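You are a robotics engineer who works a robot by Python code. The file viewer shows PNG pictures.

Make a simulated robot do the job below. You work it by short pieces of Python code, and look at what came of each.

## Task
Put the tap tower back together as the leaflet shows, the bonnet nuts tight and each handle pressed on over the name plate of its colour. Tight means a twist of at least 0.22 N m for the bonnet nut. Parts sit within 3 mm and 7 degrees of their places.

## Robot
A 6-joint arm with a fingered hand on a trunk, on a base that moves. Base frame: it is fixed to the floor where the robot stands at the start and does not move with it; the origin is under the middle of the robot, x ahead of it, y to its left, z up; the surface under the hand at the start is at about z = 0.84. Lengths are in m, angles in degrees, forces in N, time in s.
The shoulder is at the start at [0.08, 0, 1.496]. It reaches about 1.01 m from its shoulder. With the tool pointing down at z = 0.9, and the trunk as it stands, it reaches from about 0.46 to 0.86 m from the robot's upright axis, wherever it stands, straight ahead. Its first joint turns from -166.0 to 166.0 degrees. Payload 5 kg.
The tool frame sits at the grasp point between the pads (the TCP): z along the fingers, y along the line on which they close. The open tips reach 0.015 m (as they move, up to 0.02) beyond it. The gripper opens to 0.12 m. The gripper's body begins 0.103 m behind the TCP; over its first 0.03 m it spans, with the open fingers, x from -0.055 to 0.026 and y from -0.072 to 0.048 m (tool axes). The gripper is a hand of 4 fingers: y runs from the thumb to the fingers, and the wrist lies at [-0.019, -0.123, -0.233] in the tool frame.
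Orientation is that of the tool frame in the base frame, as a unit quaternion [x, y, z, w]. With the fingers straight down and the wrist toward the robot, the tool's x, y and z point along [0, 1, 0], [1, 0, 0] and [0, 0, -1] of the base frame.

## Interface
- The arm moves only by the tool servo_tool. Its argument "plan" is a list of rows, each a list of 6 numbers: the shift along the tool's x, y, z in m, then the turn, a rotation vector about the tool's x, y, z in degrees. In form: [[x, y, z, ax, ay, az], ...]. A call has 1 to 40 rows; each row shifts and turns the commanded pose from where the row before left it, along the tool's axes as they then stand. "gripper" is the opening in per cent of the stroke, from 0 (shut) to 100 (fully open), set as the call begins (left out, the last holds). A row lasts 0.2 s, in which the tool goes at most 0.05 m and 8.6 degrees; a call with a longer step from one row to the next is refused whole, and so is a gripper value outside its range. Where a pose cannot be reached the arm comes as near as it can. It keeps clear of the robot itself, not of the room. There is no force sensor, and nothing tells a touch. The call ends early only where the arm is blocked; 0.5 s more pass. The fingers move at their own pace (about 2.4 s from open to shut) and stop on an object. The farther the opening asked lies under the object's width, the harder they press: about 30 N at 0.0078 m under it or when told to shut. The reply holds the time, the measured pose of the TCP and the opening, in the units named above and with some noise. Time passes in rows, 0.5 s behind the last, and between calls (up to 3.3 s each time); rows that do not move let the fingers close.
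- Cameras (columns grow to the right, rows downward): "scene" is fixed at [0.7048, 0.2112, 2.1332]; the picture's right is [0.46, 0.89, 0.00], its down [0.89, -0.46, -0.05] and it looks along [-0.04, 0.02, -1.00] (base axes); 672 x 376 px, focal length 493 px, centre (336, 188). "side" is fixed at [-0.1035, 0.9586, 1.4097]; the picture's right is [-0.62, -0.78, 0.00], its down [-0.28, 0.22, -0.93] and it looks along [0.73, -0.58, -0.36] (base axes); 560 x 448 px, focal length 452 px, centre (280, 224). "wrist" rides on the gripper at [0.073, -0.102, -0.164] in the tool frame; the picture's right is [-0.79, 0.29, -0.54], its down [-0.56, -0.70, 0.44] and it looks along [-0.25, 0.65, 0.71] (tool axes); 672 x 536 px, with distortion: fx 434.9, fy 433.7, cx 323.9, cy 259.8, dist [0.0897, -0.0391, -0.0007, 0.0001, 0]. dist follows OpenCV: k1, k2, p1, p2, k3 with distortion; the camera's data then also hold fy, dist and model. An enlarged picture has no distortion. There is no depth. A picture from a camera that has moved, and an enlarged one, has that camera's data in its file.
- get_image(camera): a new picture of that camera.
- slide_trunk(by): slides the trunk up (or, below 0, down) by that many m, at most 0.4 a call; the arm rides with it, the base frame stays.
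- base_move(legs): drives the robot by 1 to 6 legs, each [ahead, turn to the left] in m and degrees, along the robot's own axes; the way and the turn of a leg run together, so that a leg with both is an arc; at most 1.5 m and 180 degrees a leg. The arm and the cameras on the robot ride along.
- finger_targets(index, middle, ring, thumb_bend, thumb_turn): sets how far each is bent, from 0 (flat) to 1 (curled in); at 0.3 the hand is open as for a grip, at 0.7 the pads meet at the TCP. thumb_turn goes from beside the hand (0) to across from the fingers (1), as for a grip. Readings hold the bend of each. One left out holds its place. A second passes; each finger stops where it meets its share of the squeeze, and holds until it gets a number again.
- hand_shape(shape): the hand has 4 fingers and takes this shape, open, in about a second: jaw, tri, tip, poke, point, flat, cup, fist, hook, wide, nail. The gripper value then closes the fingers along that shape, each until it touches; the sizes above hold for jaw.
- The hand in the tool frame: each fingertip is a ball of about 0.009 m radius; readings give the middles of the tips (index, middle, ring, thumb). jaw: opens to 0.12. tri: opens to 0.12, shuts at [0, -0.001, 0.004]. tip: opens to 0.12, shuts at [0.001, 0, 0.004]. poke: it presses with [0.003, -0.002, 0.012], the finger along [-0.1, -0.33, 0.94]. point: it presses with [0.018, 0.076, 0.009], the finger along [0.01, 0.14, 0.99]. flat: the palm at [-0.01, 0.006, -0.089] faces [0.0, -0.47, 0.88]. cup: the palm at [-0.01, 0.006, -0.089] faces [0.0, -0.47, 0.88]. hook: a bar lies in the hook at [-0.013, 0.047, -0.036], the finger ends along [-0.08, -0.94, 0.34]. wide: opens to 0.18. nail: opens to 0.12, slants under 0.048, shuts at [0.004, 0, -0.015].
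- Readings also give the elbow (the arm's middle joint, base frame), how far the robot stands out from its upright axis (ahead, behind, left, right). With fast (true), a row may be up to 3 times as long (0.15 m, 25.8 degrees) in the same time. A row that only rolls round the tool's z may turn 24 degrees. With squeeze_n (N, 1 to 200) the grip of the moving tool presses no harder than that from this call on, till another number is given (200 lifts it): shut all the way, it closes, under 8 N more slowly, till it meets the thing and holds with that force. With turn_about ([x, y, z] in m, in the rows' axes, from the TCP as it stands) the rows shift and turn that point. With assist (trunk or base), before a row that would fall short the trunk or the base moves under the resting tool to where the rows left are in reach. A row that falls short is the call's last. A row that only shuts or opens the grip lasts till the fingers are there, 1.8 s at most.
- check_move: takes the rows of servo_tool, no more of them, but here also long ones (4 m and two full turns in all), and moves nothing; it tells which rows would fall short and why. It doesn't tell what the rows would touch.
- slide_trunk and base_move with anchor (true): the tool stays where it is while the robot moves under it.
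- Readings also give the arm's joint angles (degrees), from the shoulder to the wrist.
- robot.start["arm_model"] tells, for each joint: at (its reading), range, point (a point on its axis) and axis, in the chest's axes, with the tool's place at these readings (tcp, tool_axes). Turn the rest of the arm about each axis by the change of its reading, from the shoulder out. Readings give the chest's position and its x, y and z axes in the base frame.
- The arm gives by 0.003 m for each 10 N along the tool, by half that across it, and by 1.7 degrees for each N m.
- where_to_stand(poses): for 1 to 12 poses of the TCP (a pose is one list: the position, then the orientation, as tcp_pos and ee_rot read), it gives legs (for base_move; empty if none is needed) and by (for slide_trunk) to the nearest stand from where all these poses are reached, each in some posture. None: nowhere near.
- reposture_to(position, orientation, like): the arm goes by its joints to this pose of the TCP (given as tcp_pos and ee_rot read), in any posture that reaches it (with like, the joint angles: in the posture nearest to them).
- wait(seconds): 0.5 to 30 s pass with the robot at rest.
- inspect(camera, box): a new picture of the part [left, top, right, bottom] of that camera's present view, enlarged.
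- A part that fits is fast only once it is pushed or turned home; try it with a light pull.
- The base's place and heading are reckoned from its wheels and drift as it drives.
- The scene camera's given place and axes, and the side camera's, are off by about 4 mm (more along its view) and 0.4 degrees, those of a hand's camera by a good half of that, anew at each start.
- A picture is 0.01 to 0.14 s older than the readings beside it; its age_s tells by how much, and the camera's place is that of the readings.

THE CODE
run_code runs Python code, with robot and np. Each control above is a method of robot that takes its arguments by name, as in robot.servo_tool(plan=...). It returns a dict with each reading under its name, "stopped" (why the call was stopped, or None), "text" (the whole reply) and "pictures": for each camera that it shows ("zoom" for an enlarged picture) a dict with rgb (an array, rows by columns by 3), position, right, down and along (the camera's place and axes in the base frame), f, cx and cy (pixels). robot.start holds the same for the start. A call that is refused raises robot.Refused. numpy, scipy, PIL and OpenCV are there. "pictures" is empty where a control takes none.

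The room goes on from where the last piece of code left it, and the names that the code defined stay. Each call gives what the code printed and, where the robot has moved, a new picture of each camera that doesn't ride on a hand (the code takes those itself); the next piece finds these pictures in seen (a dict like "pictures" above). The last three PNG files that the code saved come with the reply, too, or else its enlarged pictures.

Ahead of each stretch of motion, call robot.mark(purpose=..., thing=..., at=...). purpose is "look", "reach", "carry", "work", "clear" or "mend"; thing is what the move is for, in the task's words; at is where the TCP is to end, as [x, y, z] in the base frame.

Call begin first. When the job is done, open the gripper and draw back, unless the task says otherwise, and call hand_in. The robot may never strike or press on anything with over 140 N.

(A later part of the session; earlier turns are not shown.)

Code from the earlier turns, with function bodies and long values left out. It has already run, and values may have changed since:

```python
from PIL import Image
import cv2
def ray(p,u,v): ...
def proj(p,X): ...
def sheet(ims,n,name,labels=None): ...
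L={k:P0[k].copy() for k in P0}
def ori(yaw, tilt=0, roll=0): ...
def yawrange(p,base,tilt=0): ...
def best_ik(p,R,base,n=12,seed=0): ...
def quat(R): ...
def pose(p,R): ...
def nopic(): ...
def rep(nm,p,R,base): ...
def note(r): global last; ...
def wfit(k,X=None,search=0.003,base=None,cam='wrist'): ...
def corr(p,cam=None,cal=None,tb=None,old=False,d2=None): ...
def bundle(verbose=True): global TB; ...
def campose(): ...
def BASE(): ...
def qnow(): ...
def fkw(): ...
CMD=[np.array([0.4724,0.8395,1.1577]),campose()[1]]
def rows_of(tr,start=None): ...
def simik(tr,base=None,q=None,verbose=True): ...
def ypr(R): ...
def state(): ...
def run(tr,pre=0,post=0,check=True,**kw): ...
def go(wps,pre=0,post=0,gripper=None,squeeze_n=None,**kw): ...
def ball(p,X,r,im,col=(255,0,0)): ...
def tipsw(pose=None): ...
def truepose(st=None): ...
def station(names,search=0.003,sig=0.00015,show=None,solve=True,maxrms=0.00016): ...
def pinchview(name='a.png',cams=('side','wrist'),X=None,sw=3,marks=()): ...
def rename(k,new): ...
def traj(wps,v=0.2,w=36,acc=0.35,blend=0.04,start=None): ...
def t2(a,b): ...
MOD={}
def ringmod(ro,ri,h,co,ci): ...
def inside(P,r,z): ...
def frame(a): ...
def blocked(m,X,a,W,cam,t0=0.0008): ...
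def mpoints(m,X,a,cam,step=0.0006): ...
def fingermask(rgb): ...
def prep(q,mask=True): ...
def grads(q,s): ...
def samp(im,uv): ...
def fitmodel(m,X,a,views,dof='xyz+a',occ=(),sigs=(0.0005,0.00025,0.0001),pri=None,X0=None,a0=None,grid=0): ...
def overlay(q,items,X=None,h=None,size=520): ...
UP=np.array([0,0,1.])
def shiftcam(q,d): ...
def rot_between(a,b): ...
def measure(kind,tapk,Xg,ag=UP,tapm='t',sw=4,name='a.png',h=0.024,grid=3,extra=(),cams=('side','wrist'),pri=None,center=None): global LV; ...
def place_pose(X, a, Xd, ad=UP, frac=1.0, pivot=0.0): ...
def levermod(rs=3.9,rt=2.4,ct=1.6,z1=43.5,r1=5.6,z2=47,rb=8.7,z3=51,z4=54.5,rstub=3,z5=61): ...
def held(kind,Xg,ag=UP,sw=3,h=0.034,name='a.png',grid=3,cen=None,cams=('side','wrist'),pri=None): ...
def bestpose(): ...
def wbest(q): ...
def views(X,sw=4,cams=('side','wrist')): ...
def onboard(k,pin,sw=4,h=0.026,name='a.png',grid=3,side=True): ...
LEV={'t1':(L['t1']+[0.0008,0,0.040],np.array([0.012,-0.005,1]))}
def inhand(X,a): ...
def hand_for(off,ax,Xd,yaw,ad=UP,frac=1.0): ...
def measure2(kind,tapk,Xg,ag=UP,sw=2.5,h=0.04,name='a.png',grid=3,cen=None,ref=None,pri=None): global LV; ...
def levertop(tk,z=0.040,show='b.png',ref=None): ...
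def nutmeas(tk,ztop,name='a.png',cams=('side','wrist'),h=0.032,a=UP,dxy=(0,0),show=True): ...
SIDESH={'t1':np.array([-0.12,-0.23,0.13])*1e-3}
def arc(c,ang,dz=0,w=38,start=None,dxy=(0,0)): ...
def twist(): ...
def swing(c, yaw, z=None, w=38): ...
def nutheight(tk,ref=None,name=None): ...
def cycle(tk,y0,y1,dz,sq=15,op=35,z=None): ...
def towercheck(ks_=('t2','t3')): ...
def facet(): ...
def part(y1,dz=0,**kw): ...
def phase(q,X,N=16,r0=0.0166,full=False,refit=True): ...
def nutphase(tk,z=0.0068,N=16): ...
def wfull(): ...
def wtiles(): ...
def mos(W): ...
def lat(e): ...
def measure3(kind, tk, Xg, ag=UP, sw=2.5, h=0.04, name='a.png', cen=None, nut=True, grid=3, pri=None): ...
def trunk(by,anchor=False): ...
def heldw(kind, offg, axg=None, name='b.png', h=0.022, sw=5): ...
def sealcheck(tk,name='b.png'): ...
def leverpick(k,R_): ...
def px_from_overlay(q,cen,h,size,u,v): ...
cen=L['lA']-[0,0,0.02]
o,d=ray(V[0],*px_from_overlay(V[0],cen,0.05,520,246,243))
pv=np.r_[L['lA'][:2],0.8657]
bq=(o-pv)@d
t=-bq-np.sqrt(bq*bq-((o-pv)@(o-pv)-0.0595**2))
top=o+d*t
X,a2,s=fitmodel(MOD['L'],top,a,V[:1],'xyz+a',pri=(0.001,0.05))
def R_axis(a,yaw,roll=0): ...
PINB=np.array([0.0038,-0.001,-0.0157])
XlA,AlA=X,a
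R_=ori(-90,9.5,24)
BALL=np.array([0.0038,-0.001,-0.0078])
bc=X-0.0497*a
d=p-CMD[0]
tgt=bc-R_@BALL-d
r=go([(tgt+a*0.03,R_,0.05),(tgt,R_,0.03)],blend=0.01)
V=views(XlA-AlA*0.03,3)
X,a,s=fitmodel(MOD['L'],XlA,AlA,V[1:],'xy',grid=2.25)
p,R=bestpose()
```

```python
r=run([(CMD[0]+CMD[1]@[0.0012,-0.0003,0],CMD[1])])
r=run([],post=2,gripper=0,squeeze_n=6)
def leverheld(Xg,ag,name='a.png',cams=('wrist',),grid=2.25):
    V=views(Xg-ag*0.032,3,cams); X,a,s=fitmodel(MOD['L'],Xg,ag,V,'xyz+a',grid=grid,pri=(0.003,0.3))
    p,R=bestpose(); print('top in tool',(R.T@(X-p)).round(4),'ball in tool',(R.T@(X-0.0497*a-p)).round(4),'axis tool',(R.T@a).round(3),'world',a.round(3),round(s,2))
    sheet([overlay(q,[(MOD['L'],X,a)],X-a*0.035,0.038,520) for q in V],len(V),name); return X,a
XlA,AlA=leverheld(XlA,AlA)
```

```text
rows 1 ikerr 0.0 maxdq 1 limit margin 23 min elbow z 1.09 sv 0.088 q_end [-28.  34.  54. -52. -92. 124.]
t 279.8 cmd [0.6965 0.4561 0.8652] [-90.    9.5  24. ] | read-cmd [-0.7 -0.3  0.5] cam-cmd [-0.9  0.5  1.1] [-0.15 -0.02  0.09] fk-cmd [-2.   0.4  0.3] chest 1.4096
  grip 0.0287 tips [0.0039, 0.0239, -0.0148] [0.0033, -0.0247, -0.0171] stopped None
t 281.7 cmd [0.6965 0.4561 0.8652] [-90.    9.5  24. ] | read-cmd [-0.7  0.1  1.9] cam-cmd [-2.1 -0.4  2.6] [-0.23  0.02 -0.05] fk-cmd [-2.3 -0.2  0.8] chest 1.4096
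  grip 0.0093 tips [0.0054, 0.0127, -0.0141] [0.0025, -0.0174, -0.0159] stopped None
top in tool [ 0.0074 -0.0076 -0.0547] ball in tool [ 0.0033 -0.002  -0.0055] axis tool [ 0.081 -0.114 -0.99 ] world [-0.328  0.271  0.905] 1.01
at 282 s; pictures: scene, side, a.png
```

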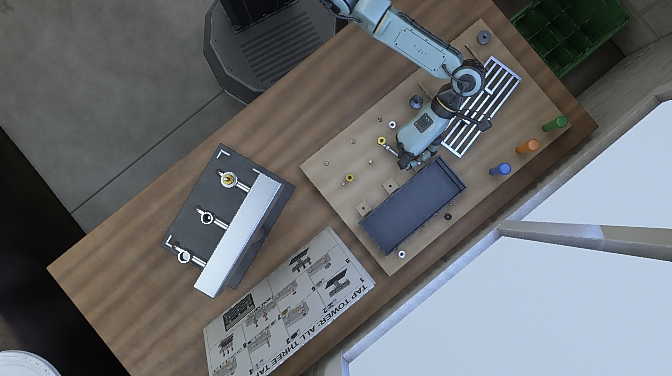

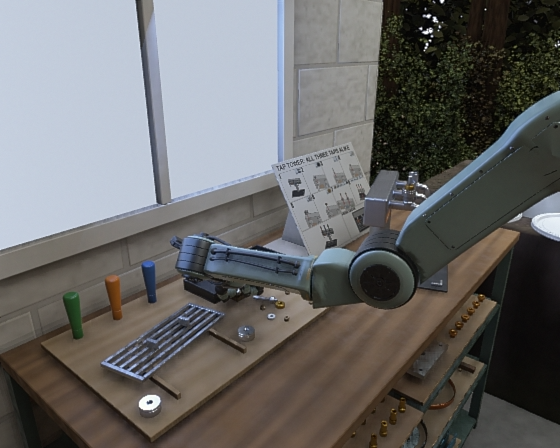

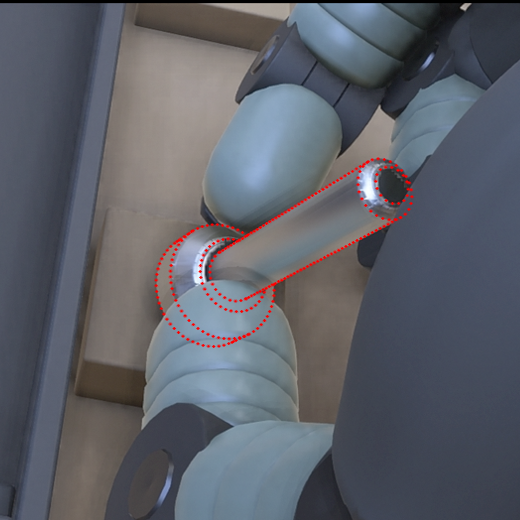

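```python
robot.mark(purpose="carry",thing="lever for the second tap",at=[0.597,-0.042,1.07])
offL,axL=inhand(XlA,AlA)
r=go([(CMD[0]+AlA*0.008,CMD[1],0.02),(CMD[0]+AlA*0.008+[0,0,0.008],CMD[1],0.02)],blend=0.004)
p,R=bestpose(); XlA,AlA=leverheld(p+R@offL,R@axL)
```

```text
rows 5 ikerr 0.0 maxdq 1 limit margin 21 min elbow z 1.09 sv 0.089 q_end [-28.  34.  58. -52. -94. 122.]
t 283.2 cmd [0.6939 0.4583 0.8805] [-90.    9.5  24. ] | read-cmd [-1.1 -0.1  0.6] cam-cmd [-0.6  1.3  1.4] [-0.24  0.03  0.11] fk-cmd [-1.3  0.9  1.1] chest 1.4096
  grip 0.009 tips [0.0046, 0.012, -0.0144] [0.0025, -0.0174, -0.0159] stopped None
top in tool [ 0.0062 -0.0063 -0.0527] ball in tool [ 0.0018 -0.0006 -0.0035] axis tool [ 0.088 -0.114 -0.99 ] world [-0.322  0.271  0.907] 0.54
at 283 s; pictures: scene, side, a.png
```

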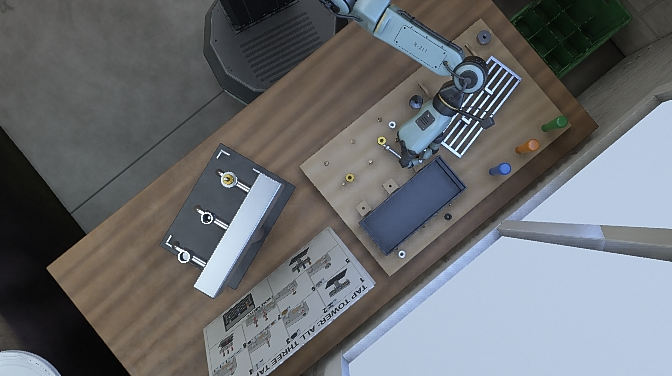

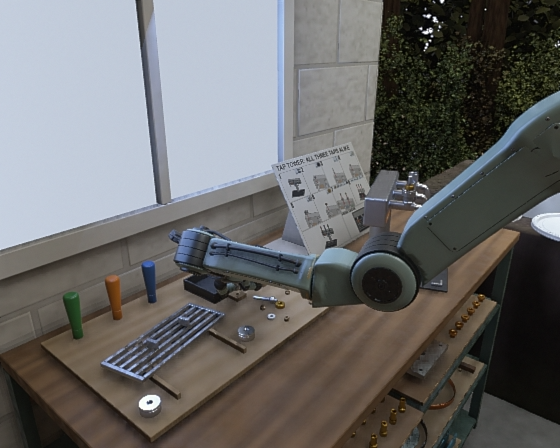

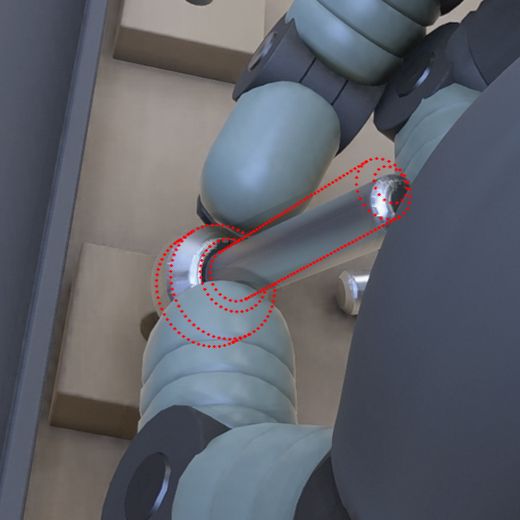

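```python
def leverheld(ballg,axg,name='a.png',cams=('wrist',),span=0.16):
    # ballg, axg in tool axes
    p,R=bestpose(); bc=p+R@ballg; ag=R@axg; V=views(bc+ag*0.018,3,cams); F=frame(ag); best=None
    for u in np.arange(-span,span+.001,0.04):
        for v in np.arange(-span,span+.001,0.04):
            a=ag+F[:,0]*u+F[:,1]*v; a/=np.linalg.norm(a); X=bc+a*0.0497; s=0
            for q in V:
                cam=np.array(q['position']); pts,tans=mpoints(MOD['L'],X,a,cam,0.0012); W=X+pts@frame(a).T; uv=proj(q,W); t2_=proj(q,W+1e-4*tans@frame(a).T)-uv; n=np.c_[-t2_[:,1],t2_[:,0]]; n/=np.linalg.norm(n,axis=1)[:,None]
                gx,gy=grads(q,0.0006*q['f']/((X-cam)@q['along'])); s+=np.sqrt(np.linalg.norm(samp(gx,uv)*n[:,:1]+samp(gy,uv)*n[:,1:],axis=1)).mean()
            if best is None or s>best[0]: best=(s,X,a)
    X,a,s=fitmodel(MOD['L'],best[1],best[2],V,'xyz+a',pri=(0.003,0.3))
    print('top in tool',(R.T@(X-p)).round(4),'ball in tool',(R.T@(X-0.0497*a-p)).round(4),'axis tool',(R.T@a).round(3),'world',a.round(3),round(s,2))
    sheet([overlay(q,[(MOD['L'],X,a)],X-a*0.035,0.038,480) for q in V],len(V),name); return R.T@(X-0.0497*a-p),R.T@a
bL,axL=leverheld(np.array([0.004,-0.0025,-0.007]),axL,name='b.png')
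_,R_=hand_for(bL,axL,np.zeros(3),-70); print(ypr(R_))
r=go([(np.array([0.675,0.44,0.91]),R_)],v=0.06,w=25)
bL,axL=leverheld(bL,axL,cams=('side','wrist'))
```

```text
top in tool [ 0.0105 -0.0064 -0.0565] ball in tool [ 0.0032 -0.0034 -0.0074] axis tool [ 0.146 -0.06  -0.987] world [-0.269  0.221  0.938] 0.64
[-69.7477  -3.4309   8.4082]
rows 9 ikerr 0.1 maxdq 6 limit margin 16 min elbow z 1.07 sv 0.097 q_end [-20.  29.  79. -34. -99.  85.]
t 285.3 cmd [0.675 0.44  0.91 ] [-69.7  -3.4   8.4] | read-cmd [-1.2  0.8  1.4] cam-cmd [0.6 1.  1.2] [ 0.09 -0.05 -0.07] fk-cmd [-1.7  0.8  1.2] chest 1.4096
  grip 0.0093 tips [0.0055, 0.0131, -0.0145] [0.0031, -0.0178, -0.0167] stopped None
top in tool [ 0.0064 -0.0074 -0.0565] ball in tool [ 0.0042 -0.0032 -0.007 ] axis tool [ 0.045 -0.084 -0.995] world [-0.103 -0.014  0.995] 1.56
at 285 s; pictures: scene, side, b.png, a.png
```

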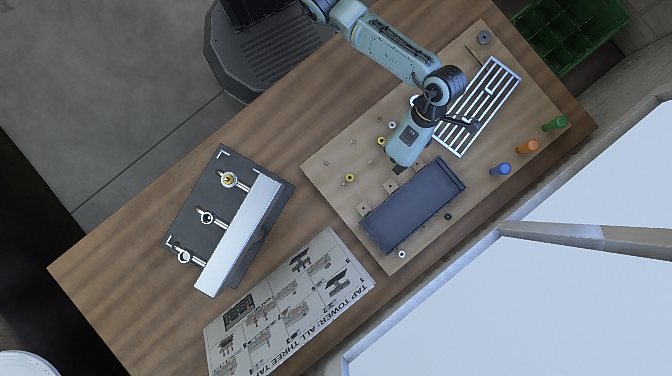

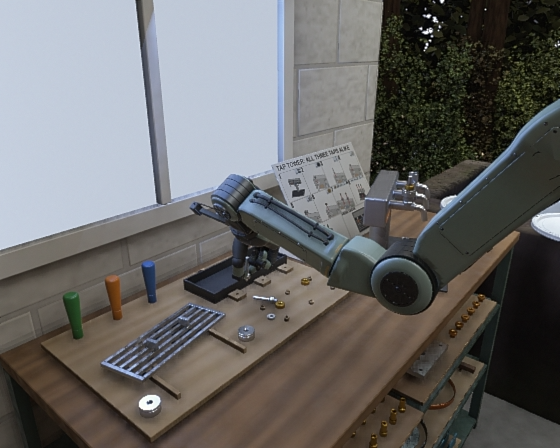

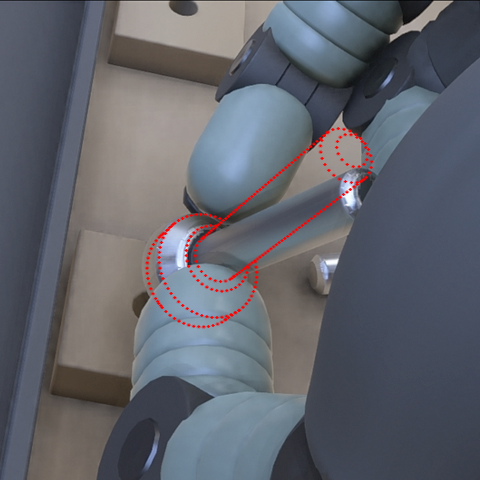

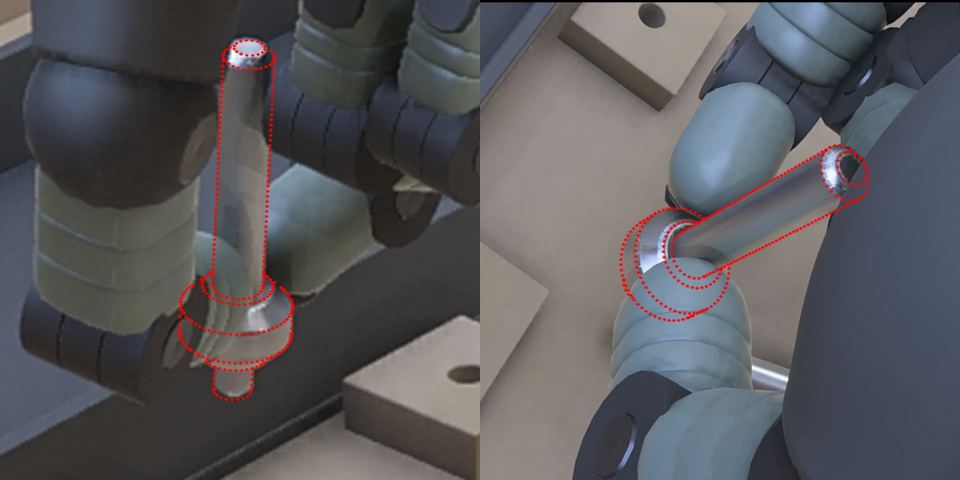

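```python
Bd=L['t2']+[0,0,0.023]; tgt,R_=hand_for(bL,axL,Bd,-8); tgt=tgt-[0.0015,0.0005,0.001]; print(ypr(R_)); _,Rm1=hand_for(bL,axL,Bd,-55)
r=go([([0.67,0.40,1.02],Rm1),([0.655,0.16,1.135],R_),(tgt+[0.005,0.005,0.05],R_,0.18),(tgt,R_,0.05)],blend=[0.06,0.07,0.03,0],acc=0.22)
Xl,Al=measure('L','t2',Bd+[0,0,0.0497],sw=2,h=0.052,center=L['t2']+[0,0,0.03])
```

```text
[-7.8911 -4.7996  2.5987]
rows 23 ikerr 0.1 maxdq 11 limit margin 3 min elbow z 1.07 sv 0.145 q_end [  42.   42.   91.   20. -105.  -23.]
t 290.4 cmd [ 0.5959 -0.0426  1.0906] [-7.9 -4.8  2.6] | read-cmd [ 1.1 -0.6  1.5] cam-cmd [ 2.8 -1.2  2.8] [-0.17 -0.19  0.25] fk-cmd [ 0.8 -1.3  1.2] chest 1.4096
  grip 0.0093 tips [0.0055, 0.0131, -0.0145] [0.0031, -0.0178, -0.0167] stopped None
shifts [array([-0.23, -0.35,  0.1 ]), array([0.13, 0.15, 0.04])] | top [ 4.32 -2.14 71.38] bottom [-0.04 -2.04  8.53] axis [ 0.069 -0.001  0.998] tilt 4.0 score 1.8
at 290 s; pictures: scene, side, a.png
```

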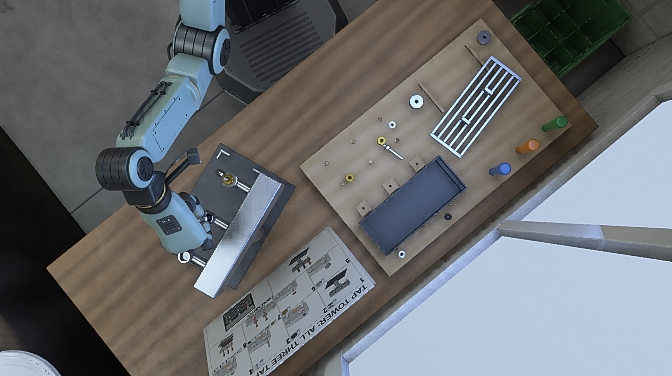

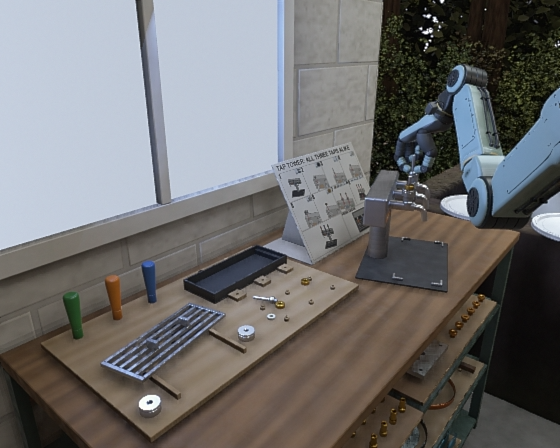

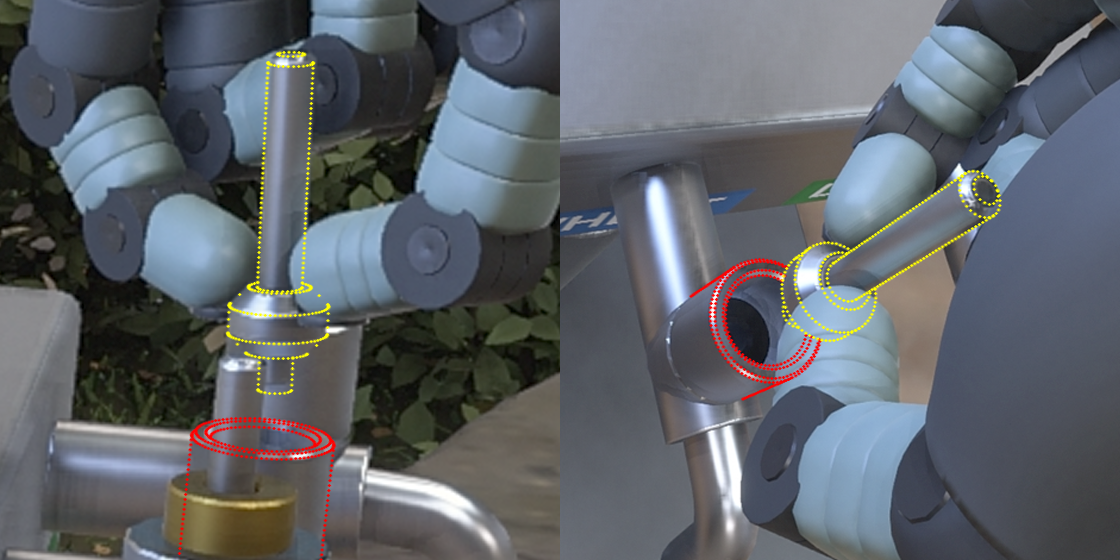

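```python
p1=place_pose(Xl,Al,L['t2']+[0,0,0.064],pivot=-0.05); p2=place_pose(Xl,Al,L['t2']+[0,0,0.0538],pivot=-0.05)
r=go([(p1[0],p1[1],0.02),(p2[0],p2[1],0.015)],blend=0.002,w=12); print(r['chest axes'][0])
Xl,Al=measure('L','t2',L['t2']+[0,0,0.0538],sw=2.5,h=0.04,center=L['t2']+[0,0,0.02],grid=1.5); print('ball',(Xl-0.05*Al-L['t2'])*1e3)
```

```text
rows 8 ikerr 0.0 maxdq 1 limit margin 11 min elbow z 1.11 sv 0.161 q_end [  43.   38.   93.   22. -100.  -23.]
t 292.5 cmd [ 0.5955 -0.0405  1.0729] [-7.9 -0.9  3.1] | read-cmd [ 1.9  0.2 -0. ] cam-cmd [1.  1.1 1.1] [-0.13 -0.05  0.24] fk-cmd [0.2 0.3 1.3] chest 1.4096
  grip 0.0079 tips [0.0053, 0.0131, -0.0141] [0.0028, -0.0181, -0.0163] stopped None
[0.9999, 0.011, -0.0001]
shifts [array([-0.24, -0.29, -0.02]), array([0.14, 0.1 , 0.08])] | top [-2.79  2.33 53.03] bottom [-0.92  1.93 -9.94] axis [-0.03   0.006  1.   ] tilt 1.7 score 1.67
ball [-1.308   2.0139  3.0506]
at 292 s; pictures: scene, side, a.png
```

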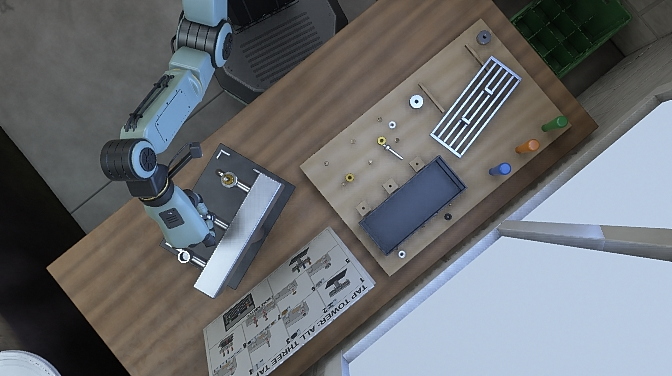

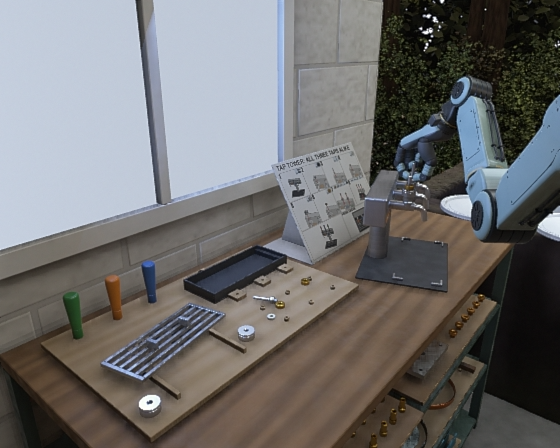

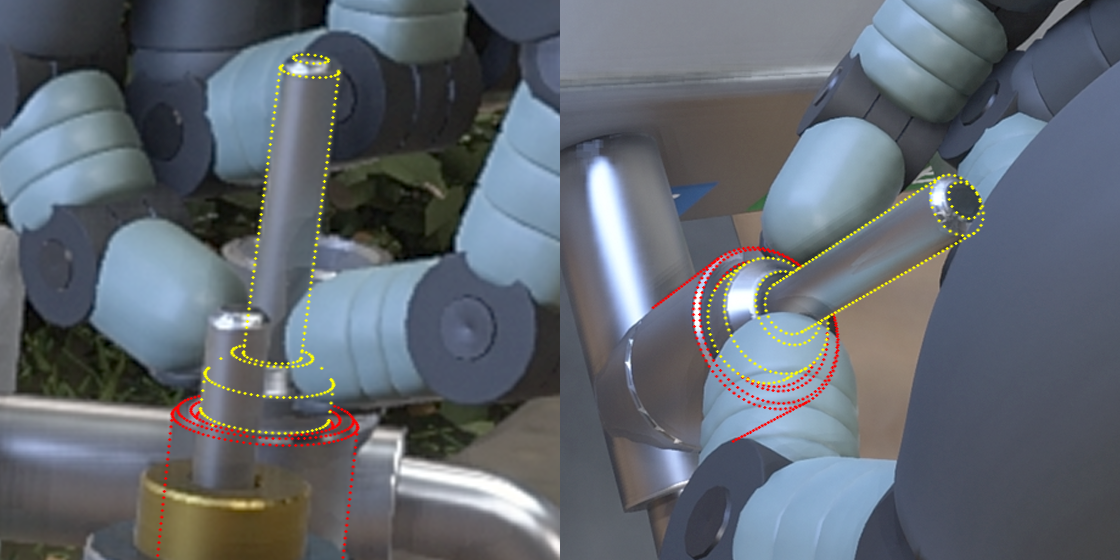

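```python
V=views(L['t2']+[0,0,0.003],6)
shiftcam(V[0],SIDESH['t2']); shiftcam(V[1],np.array([0.14,0.1,0.08])*1e-3)
Xc0=L['t2']+[-0.0015,0.0003,0.0523]
ims=[overlay(V[1],[],L['t2']+[0,0,0.002],0.016,500),overlay(V[1],[(MOD['t'],L['t2'],UP),(MOD['L'],Xl,Al)],L['t2']+[0,0,0.002],0.016,500),overlay(V[1],[(MOD['t'],L['t2'],UP),(MOD['L'],Xc0,Al)],L['t2']+[0,0,0.002],0.016,500),overlay(V[0],[],L['t2']+[0,0,0.002],0.016,500)]
sheet(ims,4,'a.png')
```

```text
at 292 s; pictures: a.png
```

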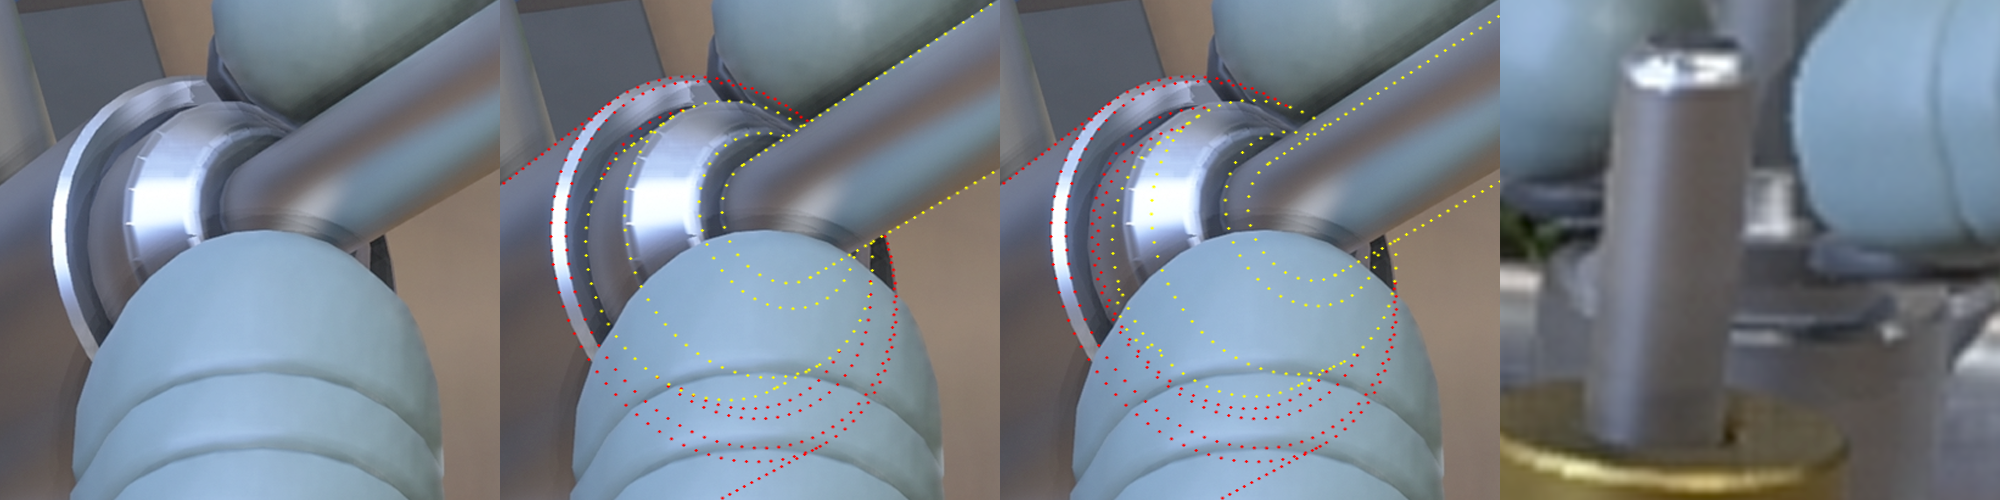

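```python
dR=rot_between(Al,UP); bc=Xl-0.05*Al; p1=L['t2']+[0,0,0.0028]+dR@(CMD[0]-bc); p1[:2]-=[0.0002,-0.0003]
r=go([(p1,dR@CMD[1],0.008),(p1+[0,0,-0.0018],dR@CMD[1],0.008)],blend=0.0005,w=12); print(r['chest axes'][0])
Xl,Al=measure('L','t2',L['t2']+[0,0,0.051],sw=2.5,h=0.04,center=L['t2']+[0,0,0.02],grid=1.5); print('ball',(Xl-0.05*Al-L['t2'])*1e3)
```

```text
rows 4 ikerr 0.1 maxdq 1 limit margin 14 min elbow z 1.11 sv 0.161 q_end [  43.   39.   91.   21. -101.  -24.]
t 293.7 cmd [ 0.5964 -0.0422  1.0708] [-7.9 -2.6  3.2] | read-cmd [1.3 2.  1. ] cam-cmd [1.3 1.9 1. ] [-0.13 -0.08  0.19] fk-cmd [ 0.5  1.4 -0.7] chest 1.4096
  grip 0.0079 tips [0.0053, 0.0131, -0.0141] [0.0028, -0.0181, -0.0163] stopped None
[0.9999, 0.011, -0.0001]
shifts [array([-0.22, -0.27, -0.01]), array([-0.03,  0.84, -0.35])] | top [ 0.64  0.2  50.01] bottom [  0.23   0.55 -12.99] axis [ 0.007 -0.006  1.   ] tilt 0.5 score 1.7
ball [0.3129 0.4815 0.0127]
at 294 s; pictures: scene, side, a.png
```

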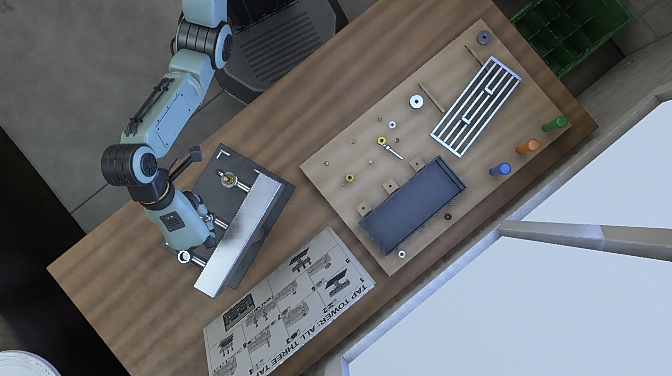

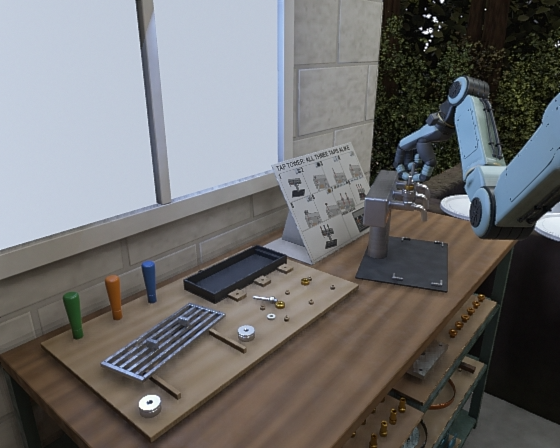

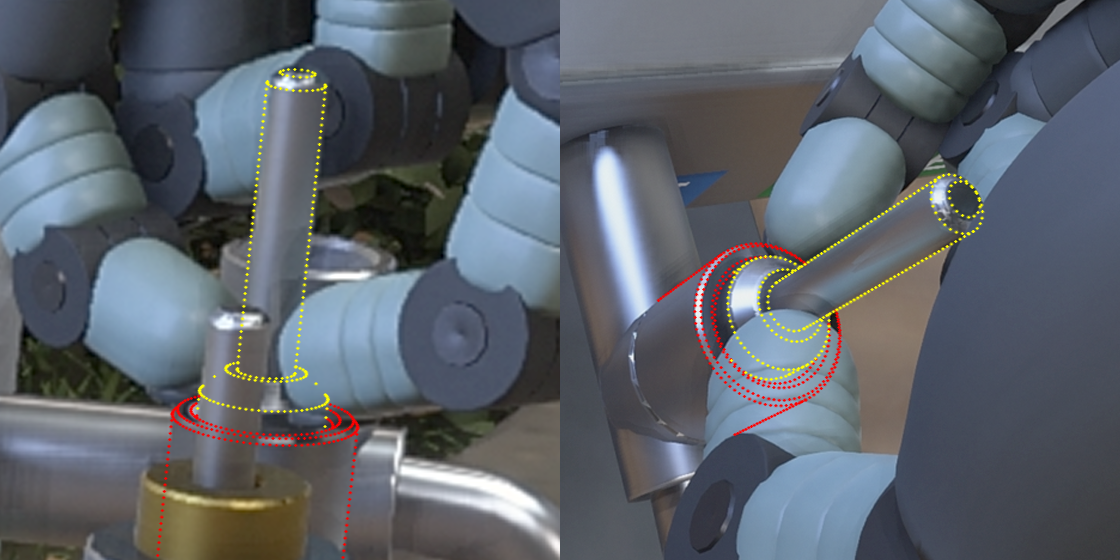

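```python
robot.mark(purpose="clear",thing="lever for the second tap",at=list(CMD[0]))
r=run([],post=2,gripper=15)
Xl,Al=measure('l','t2',L['t2']+[0,0,0.0403],sw=2.5,h=0.036,center=L['t2']+[0,0,0.018],grid=3)
```

```text
t 295.2 cmd [ 0.5964 -0.0422  1.0708] [-7.9 -2.6  3.2] | read-cmd [1.3 1.8 1.5] cam-cmd [1.3 1.8 1.5] [-0.15 -0.11  0.18] fk-cmd [0.9 1.1 0.4] chest 1.4096
  grip 0.0194 tips [0.0043, 0.0185, -0.0136] [0.0033, -0.0192, -0.0161] stopped None
shifts [array([-0.17, -0.19, -0.04]), array([ 0.19,  0.82, -0.17])] | top [ 0.02  0.25 40.04] bottom [  2.49  -1.8  -22.88] axis [-0.039  0.033  0.999] tilt 2.9 score 1.98
at 295 s; pictures: scene, side, a.png
```

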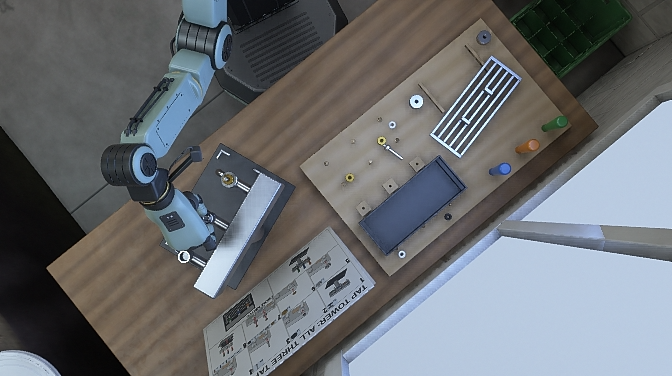

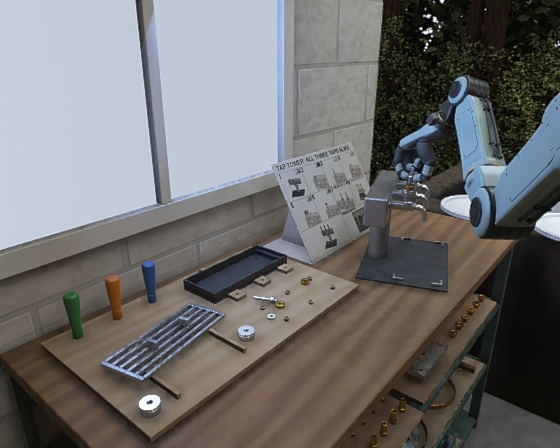

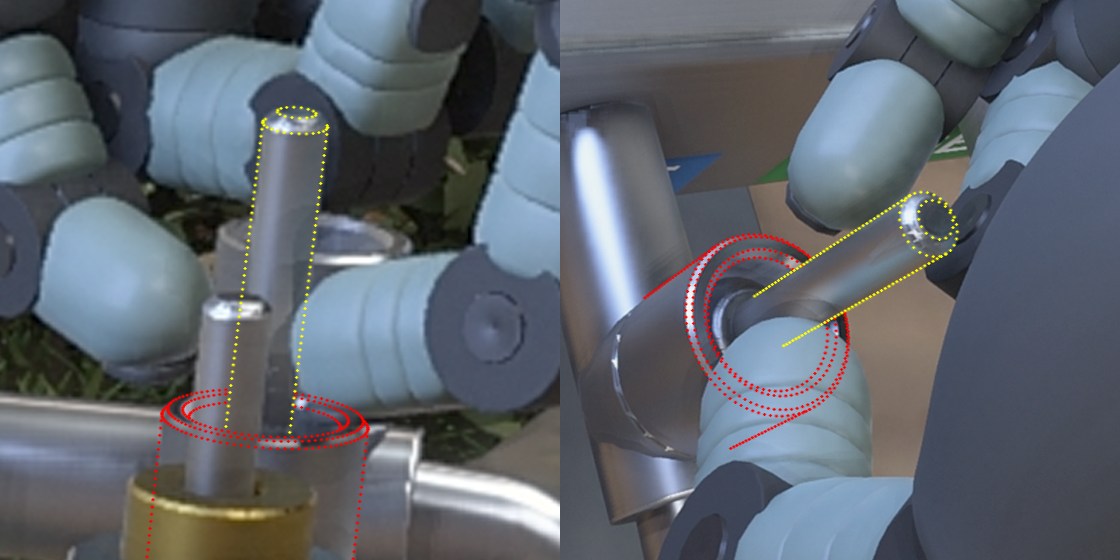

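```python
PINN=np.array([0.0038,-0.0015,-0.0155])
R_=ori(72,0,2); G=np.r_[L['wB'][:2],0.8665]; tgt=G-R_@PINN
robot.mark(purpose="reach",thing="white washer for the second tap",at=list(tgt))
trunk(0.062)
r=go([([0.64,0.13,1.14],ori(10)),([0.60,0.36,1.05],ori(55,0,1)),(tgt+[0,0,0.07],R_),(tgt+[0,0,0.003],R_,0.07)],blend=[0.07,0.08,0.045,0],gripper=23)
e=onboard('wB',PINN)
def levertop(tk,z=0.0403,show='b.png'):
    Xt=L[tk]; X=Xt+[0,0,z]; V=views(Xt+[0,0,0.02],4,('scene',)); q=V[0]; q['mask'][:]=False; shiftcam(q,np.array([0.1,0.42,0])*1e-3)
    m=dict(MOD['l']); m['s']=[]; X,a,s=fitmodel(m,X,UP,V,'xy',grid=3)
    print('lever top',((X-Xt)*1e3).round(2),round(s,2)); a=X-(Xt-[0,0,0.012]); a/=np.linalg.norm(a)
    if show: sheet([overlay(q,[(MOD['t'],Xt,UP),(MOD['l'],X,a)],Xt+[0,0,0.02],0.022,350)],1,show)
    return X,a
LEV['t2']=levertop('t2')
```

```text
t 296.5 cmd [ 0.5964 -0.0422  1.1345] [-7.9 -2.6  3.2] | read-cmd [ 1.6  0.3 -1.7] cam-cmd [ 2.2  1.1 -2.1] [-0.14 -0.13  0.25] fk-cmd [ 1.6  1.  -1.2] chest 1.4733
  grip 0.0193 tips [0.0043, 0.0185, -0.0136] [0.0033, -0.0192, -0.0161] stopped None
rows 22 ikerr 0.1 maxdq 4 limit margin 9 min elbow z 1.10 sv 0.131 q_end [  1.  19.  75.  36. -84. -72.]
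t 301.4 cmd [0.5822 0.4487 0.8539] [72. -0.  2.] | read-cmd [-0.5  1.8  0.4] cam-cmd [-0.9  3.  -0.4] [0.05 0.14 0.08] fk-cmd [0.7 2.2 0.8] chest 1.4733
  grip 0.027 tips [0.0038, 0.0226, -0.0139] [0.0028, -0.0245, -0.0153] stopped None
wB seen-L [-0.46  0.04  0.  ] part-pinch [-0.35 -2.27 -8.02] tool [-0.66 -2.27  8.  ] score 1.12 true-cmd [-0.1  2.3  0.3]
lever top [-0.12  0.04 40.3 ] 1.32
at 301 s; pictures: scene, side, a.png, b.png
```

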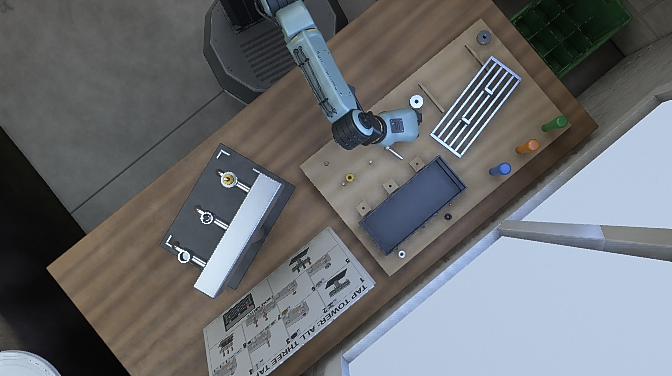

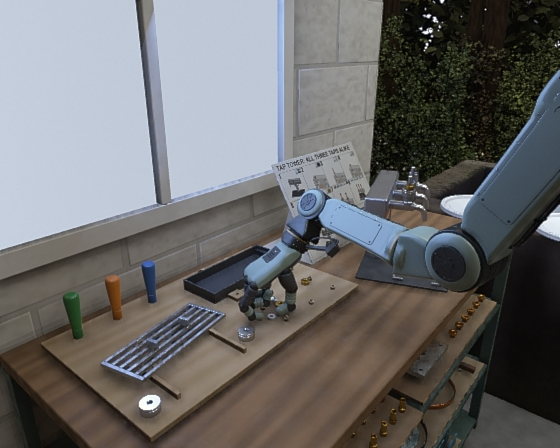

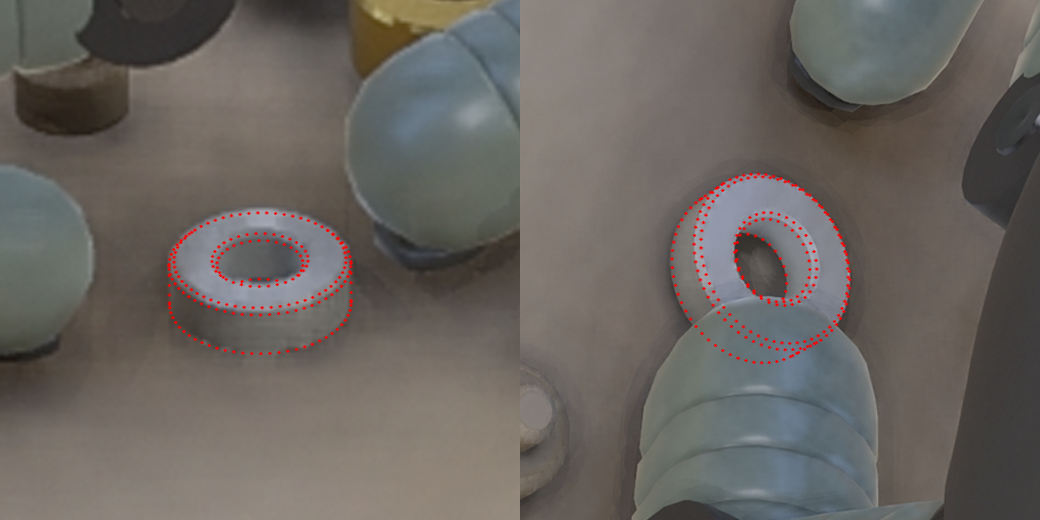

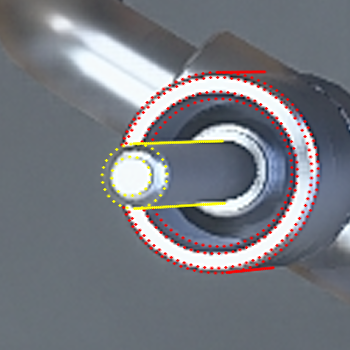

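```python
import inspect as _ins
S=robot.get_image(camera='scene')['pictures']['scene']; D=robot.get_image(camera='side')['pictures']['side']
Image.fromarray(cv2.resize(S['rgb'],None,fx=1.7,fy=1.7,interpolation=cv2.INTER_CUBIC)).save('s.png')
Image.fromarray(cv2.resize(D['rgb'],None,fx=1.7,fy=1.7,interpolation=cv2.INTER_CUBIC)).save('d.png')
e=onboard('wB',PINN)
print(last['text'])
```

```text
wB seen-L [-0.47  0.05  0.  ] part-pinch [-0.36 -2.27 -8.02] tool [-0.65 -2.27  8.  ] score 1.12 true-cmd [-0.1  2.3  0.3]
t: 301.4
tcp_pos: [0.5817, 0.4505, 0.8543]
ee_rot: [0.156, 0.988, 0.002, -0.018]
grip_width: 0.027
shape: nail
bend: [0.71, 0.93, 0.95, 0.48, 1.0]
fingertips: [[0.0038, 0.0226, -0.0139], [-0.0113, -0.0037, -0.0558], [-0.0334, -0.0084, -0.0649], [0.0028, -0.0245, -0.0153]]
joint angles: [0.6, 19.4, 0.0, 74.5, 35.8, -84.1, -71.9]
elbow: [0.2284, 0.3292, 1.0999]
joints allow a turn about the tool's z of: [200.0, -60.0]
trunk travel left (down, up): [-0.752, 0.088]
robot x, y, heading: [-0.0227, 0.3204, 0.7]
stands out: [0.675, 0.296, 0.338, 0.338]
chest position: [-0.0215, 0.3243, 1.4733]
chest axes: [[0.9999, 0.011, 0.0], [-0.011, 0.9999, 0.0], [0.0, 0.0, 1.0]]
at 301 s; pictures: s.png, d.png, a.png
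```

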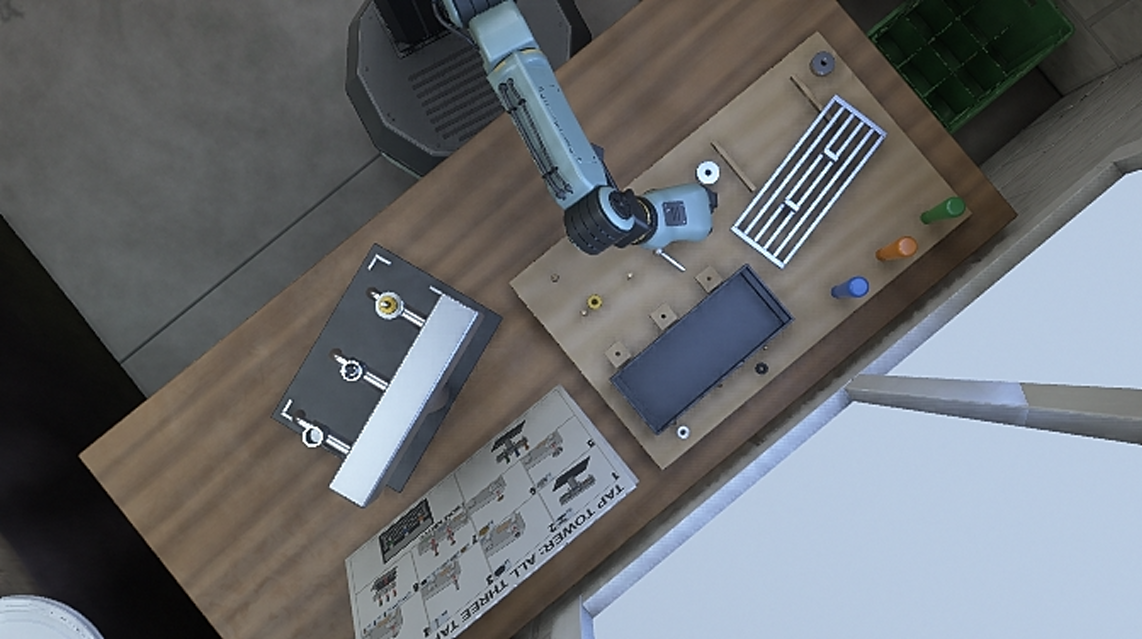

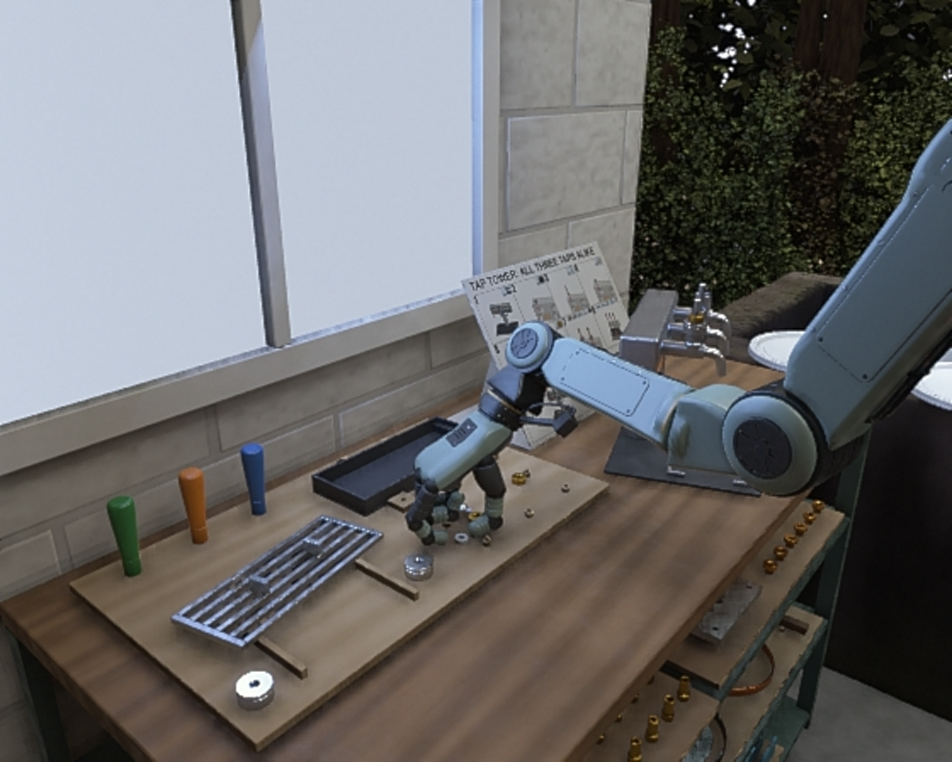

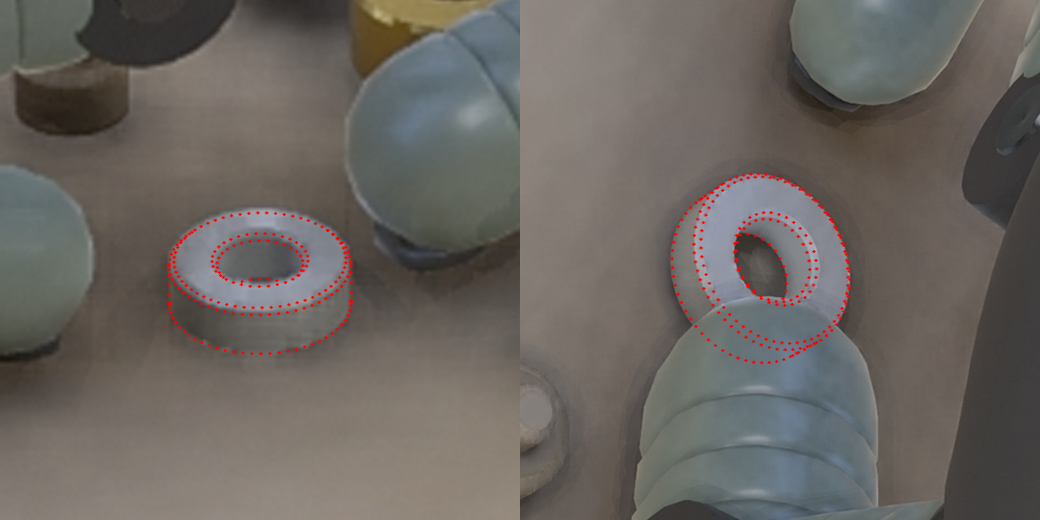

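```python
p=CMD[0]+np.r_[e[:2],-0.0037]
robot.mark(purpose='reach',thing='white washer',at=p.tolist())
go([(p,CMD[1])],v=0.03)
e=onboard('wB',PINN,name='b.png')
```

```text
rows 1 ikerr 0.0 maxdq 1 limit margin 31 min elbow z 1.10 sv 0.130 q_end [  1.  19.  74.  36. -84. -73.]
t 302.0 cmd [0.5819 0.4464 0.8502] [72. -0.  2.] | read-cmd [ 0.4  1.  -0.3] cam-cmd [-0.6  0.8  0.5] [0.12 0.21 0.1 ] fk-cmd [-0.2  1.8  0. ] chest 1.4733
  grip 0.0273 tips [0.0037, 0.0225, -0.015] [0.0028, -0.0245, -0.0153] stopped None
wB seen-L [-0.7  -0.61  0.  ] part-pinch [-0.28  0.42 -4.07] tool [0.23 0.31 4.08] score 1.21 true-cmd [-0.1  1.3  0.1]
at 302 s; pictures: scene, side, b.png
```

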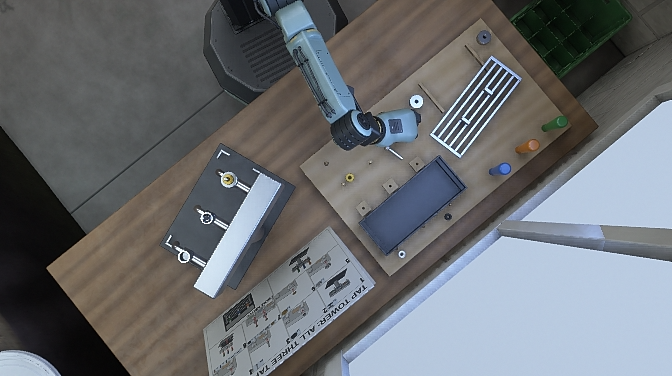

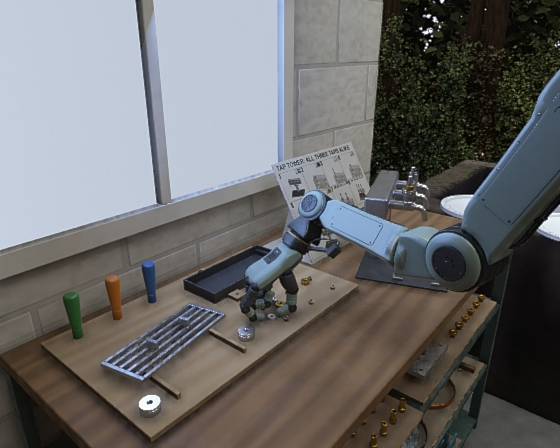

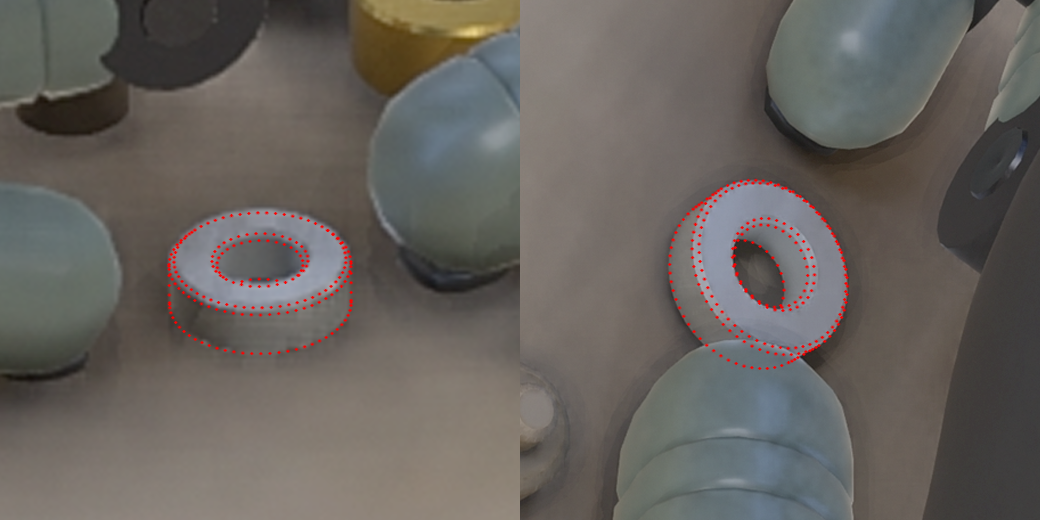

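```python
Xw=L['wB']+[-0.0006,-0.0003,0]
run([],post=1,gripper=0,squeeze_n=5)
p=CMD[0]+[0,0,0.03]
robot.mark(purpose='carry',thing='white washer',at=(L['t2']+[0,0,0.04]).tolist())
go([(p,CMD[1])],v=0.04)
X,a=held('w',Xw+[0,0,0.03],sw=4,h=0.026)
off,ax=inhand(X,a); print(off,ax)
```

```text
t 303.5 cmd [0.5819 0.4464 0.8502] [72. -0.  2.] | read-cmd [0.4 0.9 0.2] cam-cmd [-0.6  0.7  1. ] [0.11 0.2  0.08] fk-cmd [-0.   1.7  0.6] chest 1.4733
  grip 0.0104 tips [0.0047, 0.0124, -0.0151] [0.0024, -0.019, -0.0165] stopped None
rows 5 ikerr 0.1 maxdq 1 limit margin 27 min elbow z 1.10 sv 0.132 q_end [  1.  19.  79.  36. -88. -70.]
t 305.0 cmd [0.5819 0.4464 0.8802] [72. -0.  2.] | read-cmd [ 0.5  2.  -2.2] cam-cmd [ 0.4  1.5 -1.4] [0.1  0.13 0.11] fk-cmd [ 1.8  1.4 -0.6] chest 1.4733
  grip 0.0091 tips [0.0053, 0.0123, -0.0139] [0.0027, -0.0181, -0.0163] stopped None
held [0.5778 0.4465 0.8887] d [-0.3 -1.5 -3.1] axis [-0.057  0.008  0.998] tilt 3.3 tool [ 0.0043 -0.0027 -0.0098] score 1.63
[ 0.0048 -0.003  -0.0096] [ 0.0943 -0.0094 -0.9955]
at 305 s; pictures: scene, side, a.png
```

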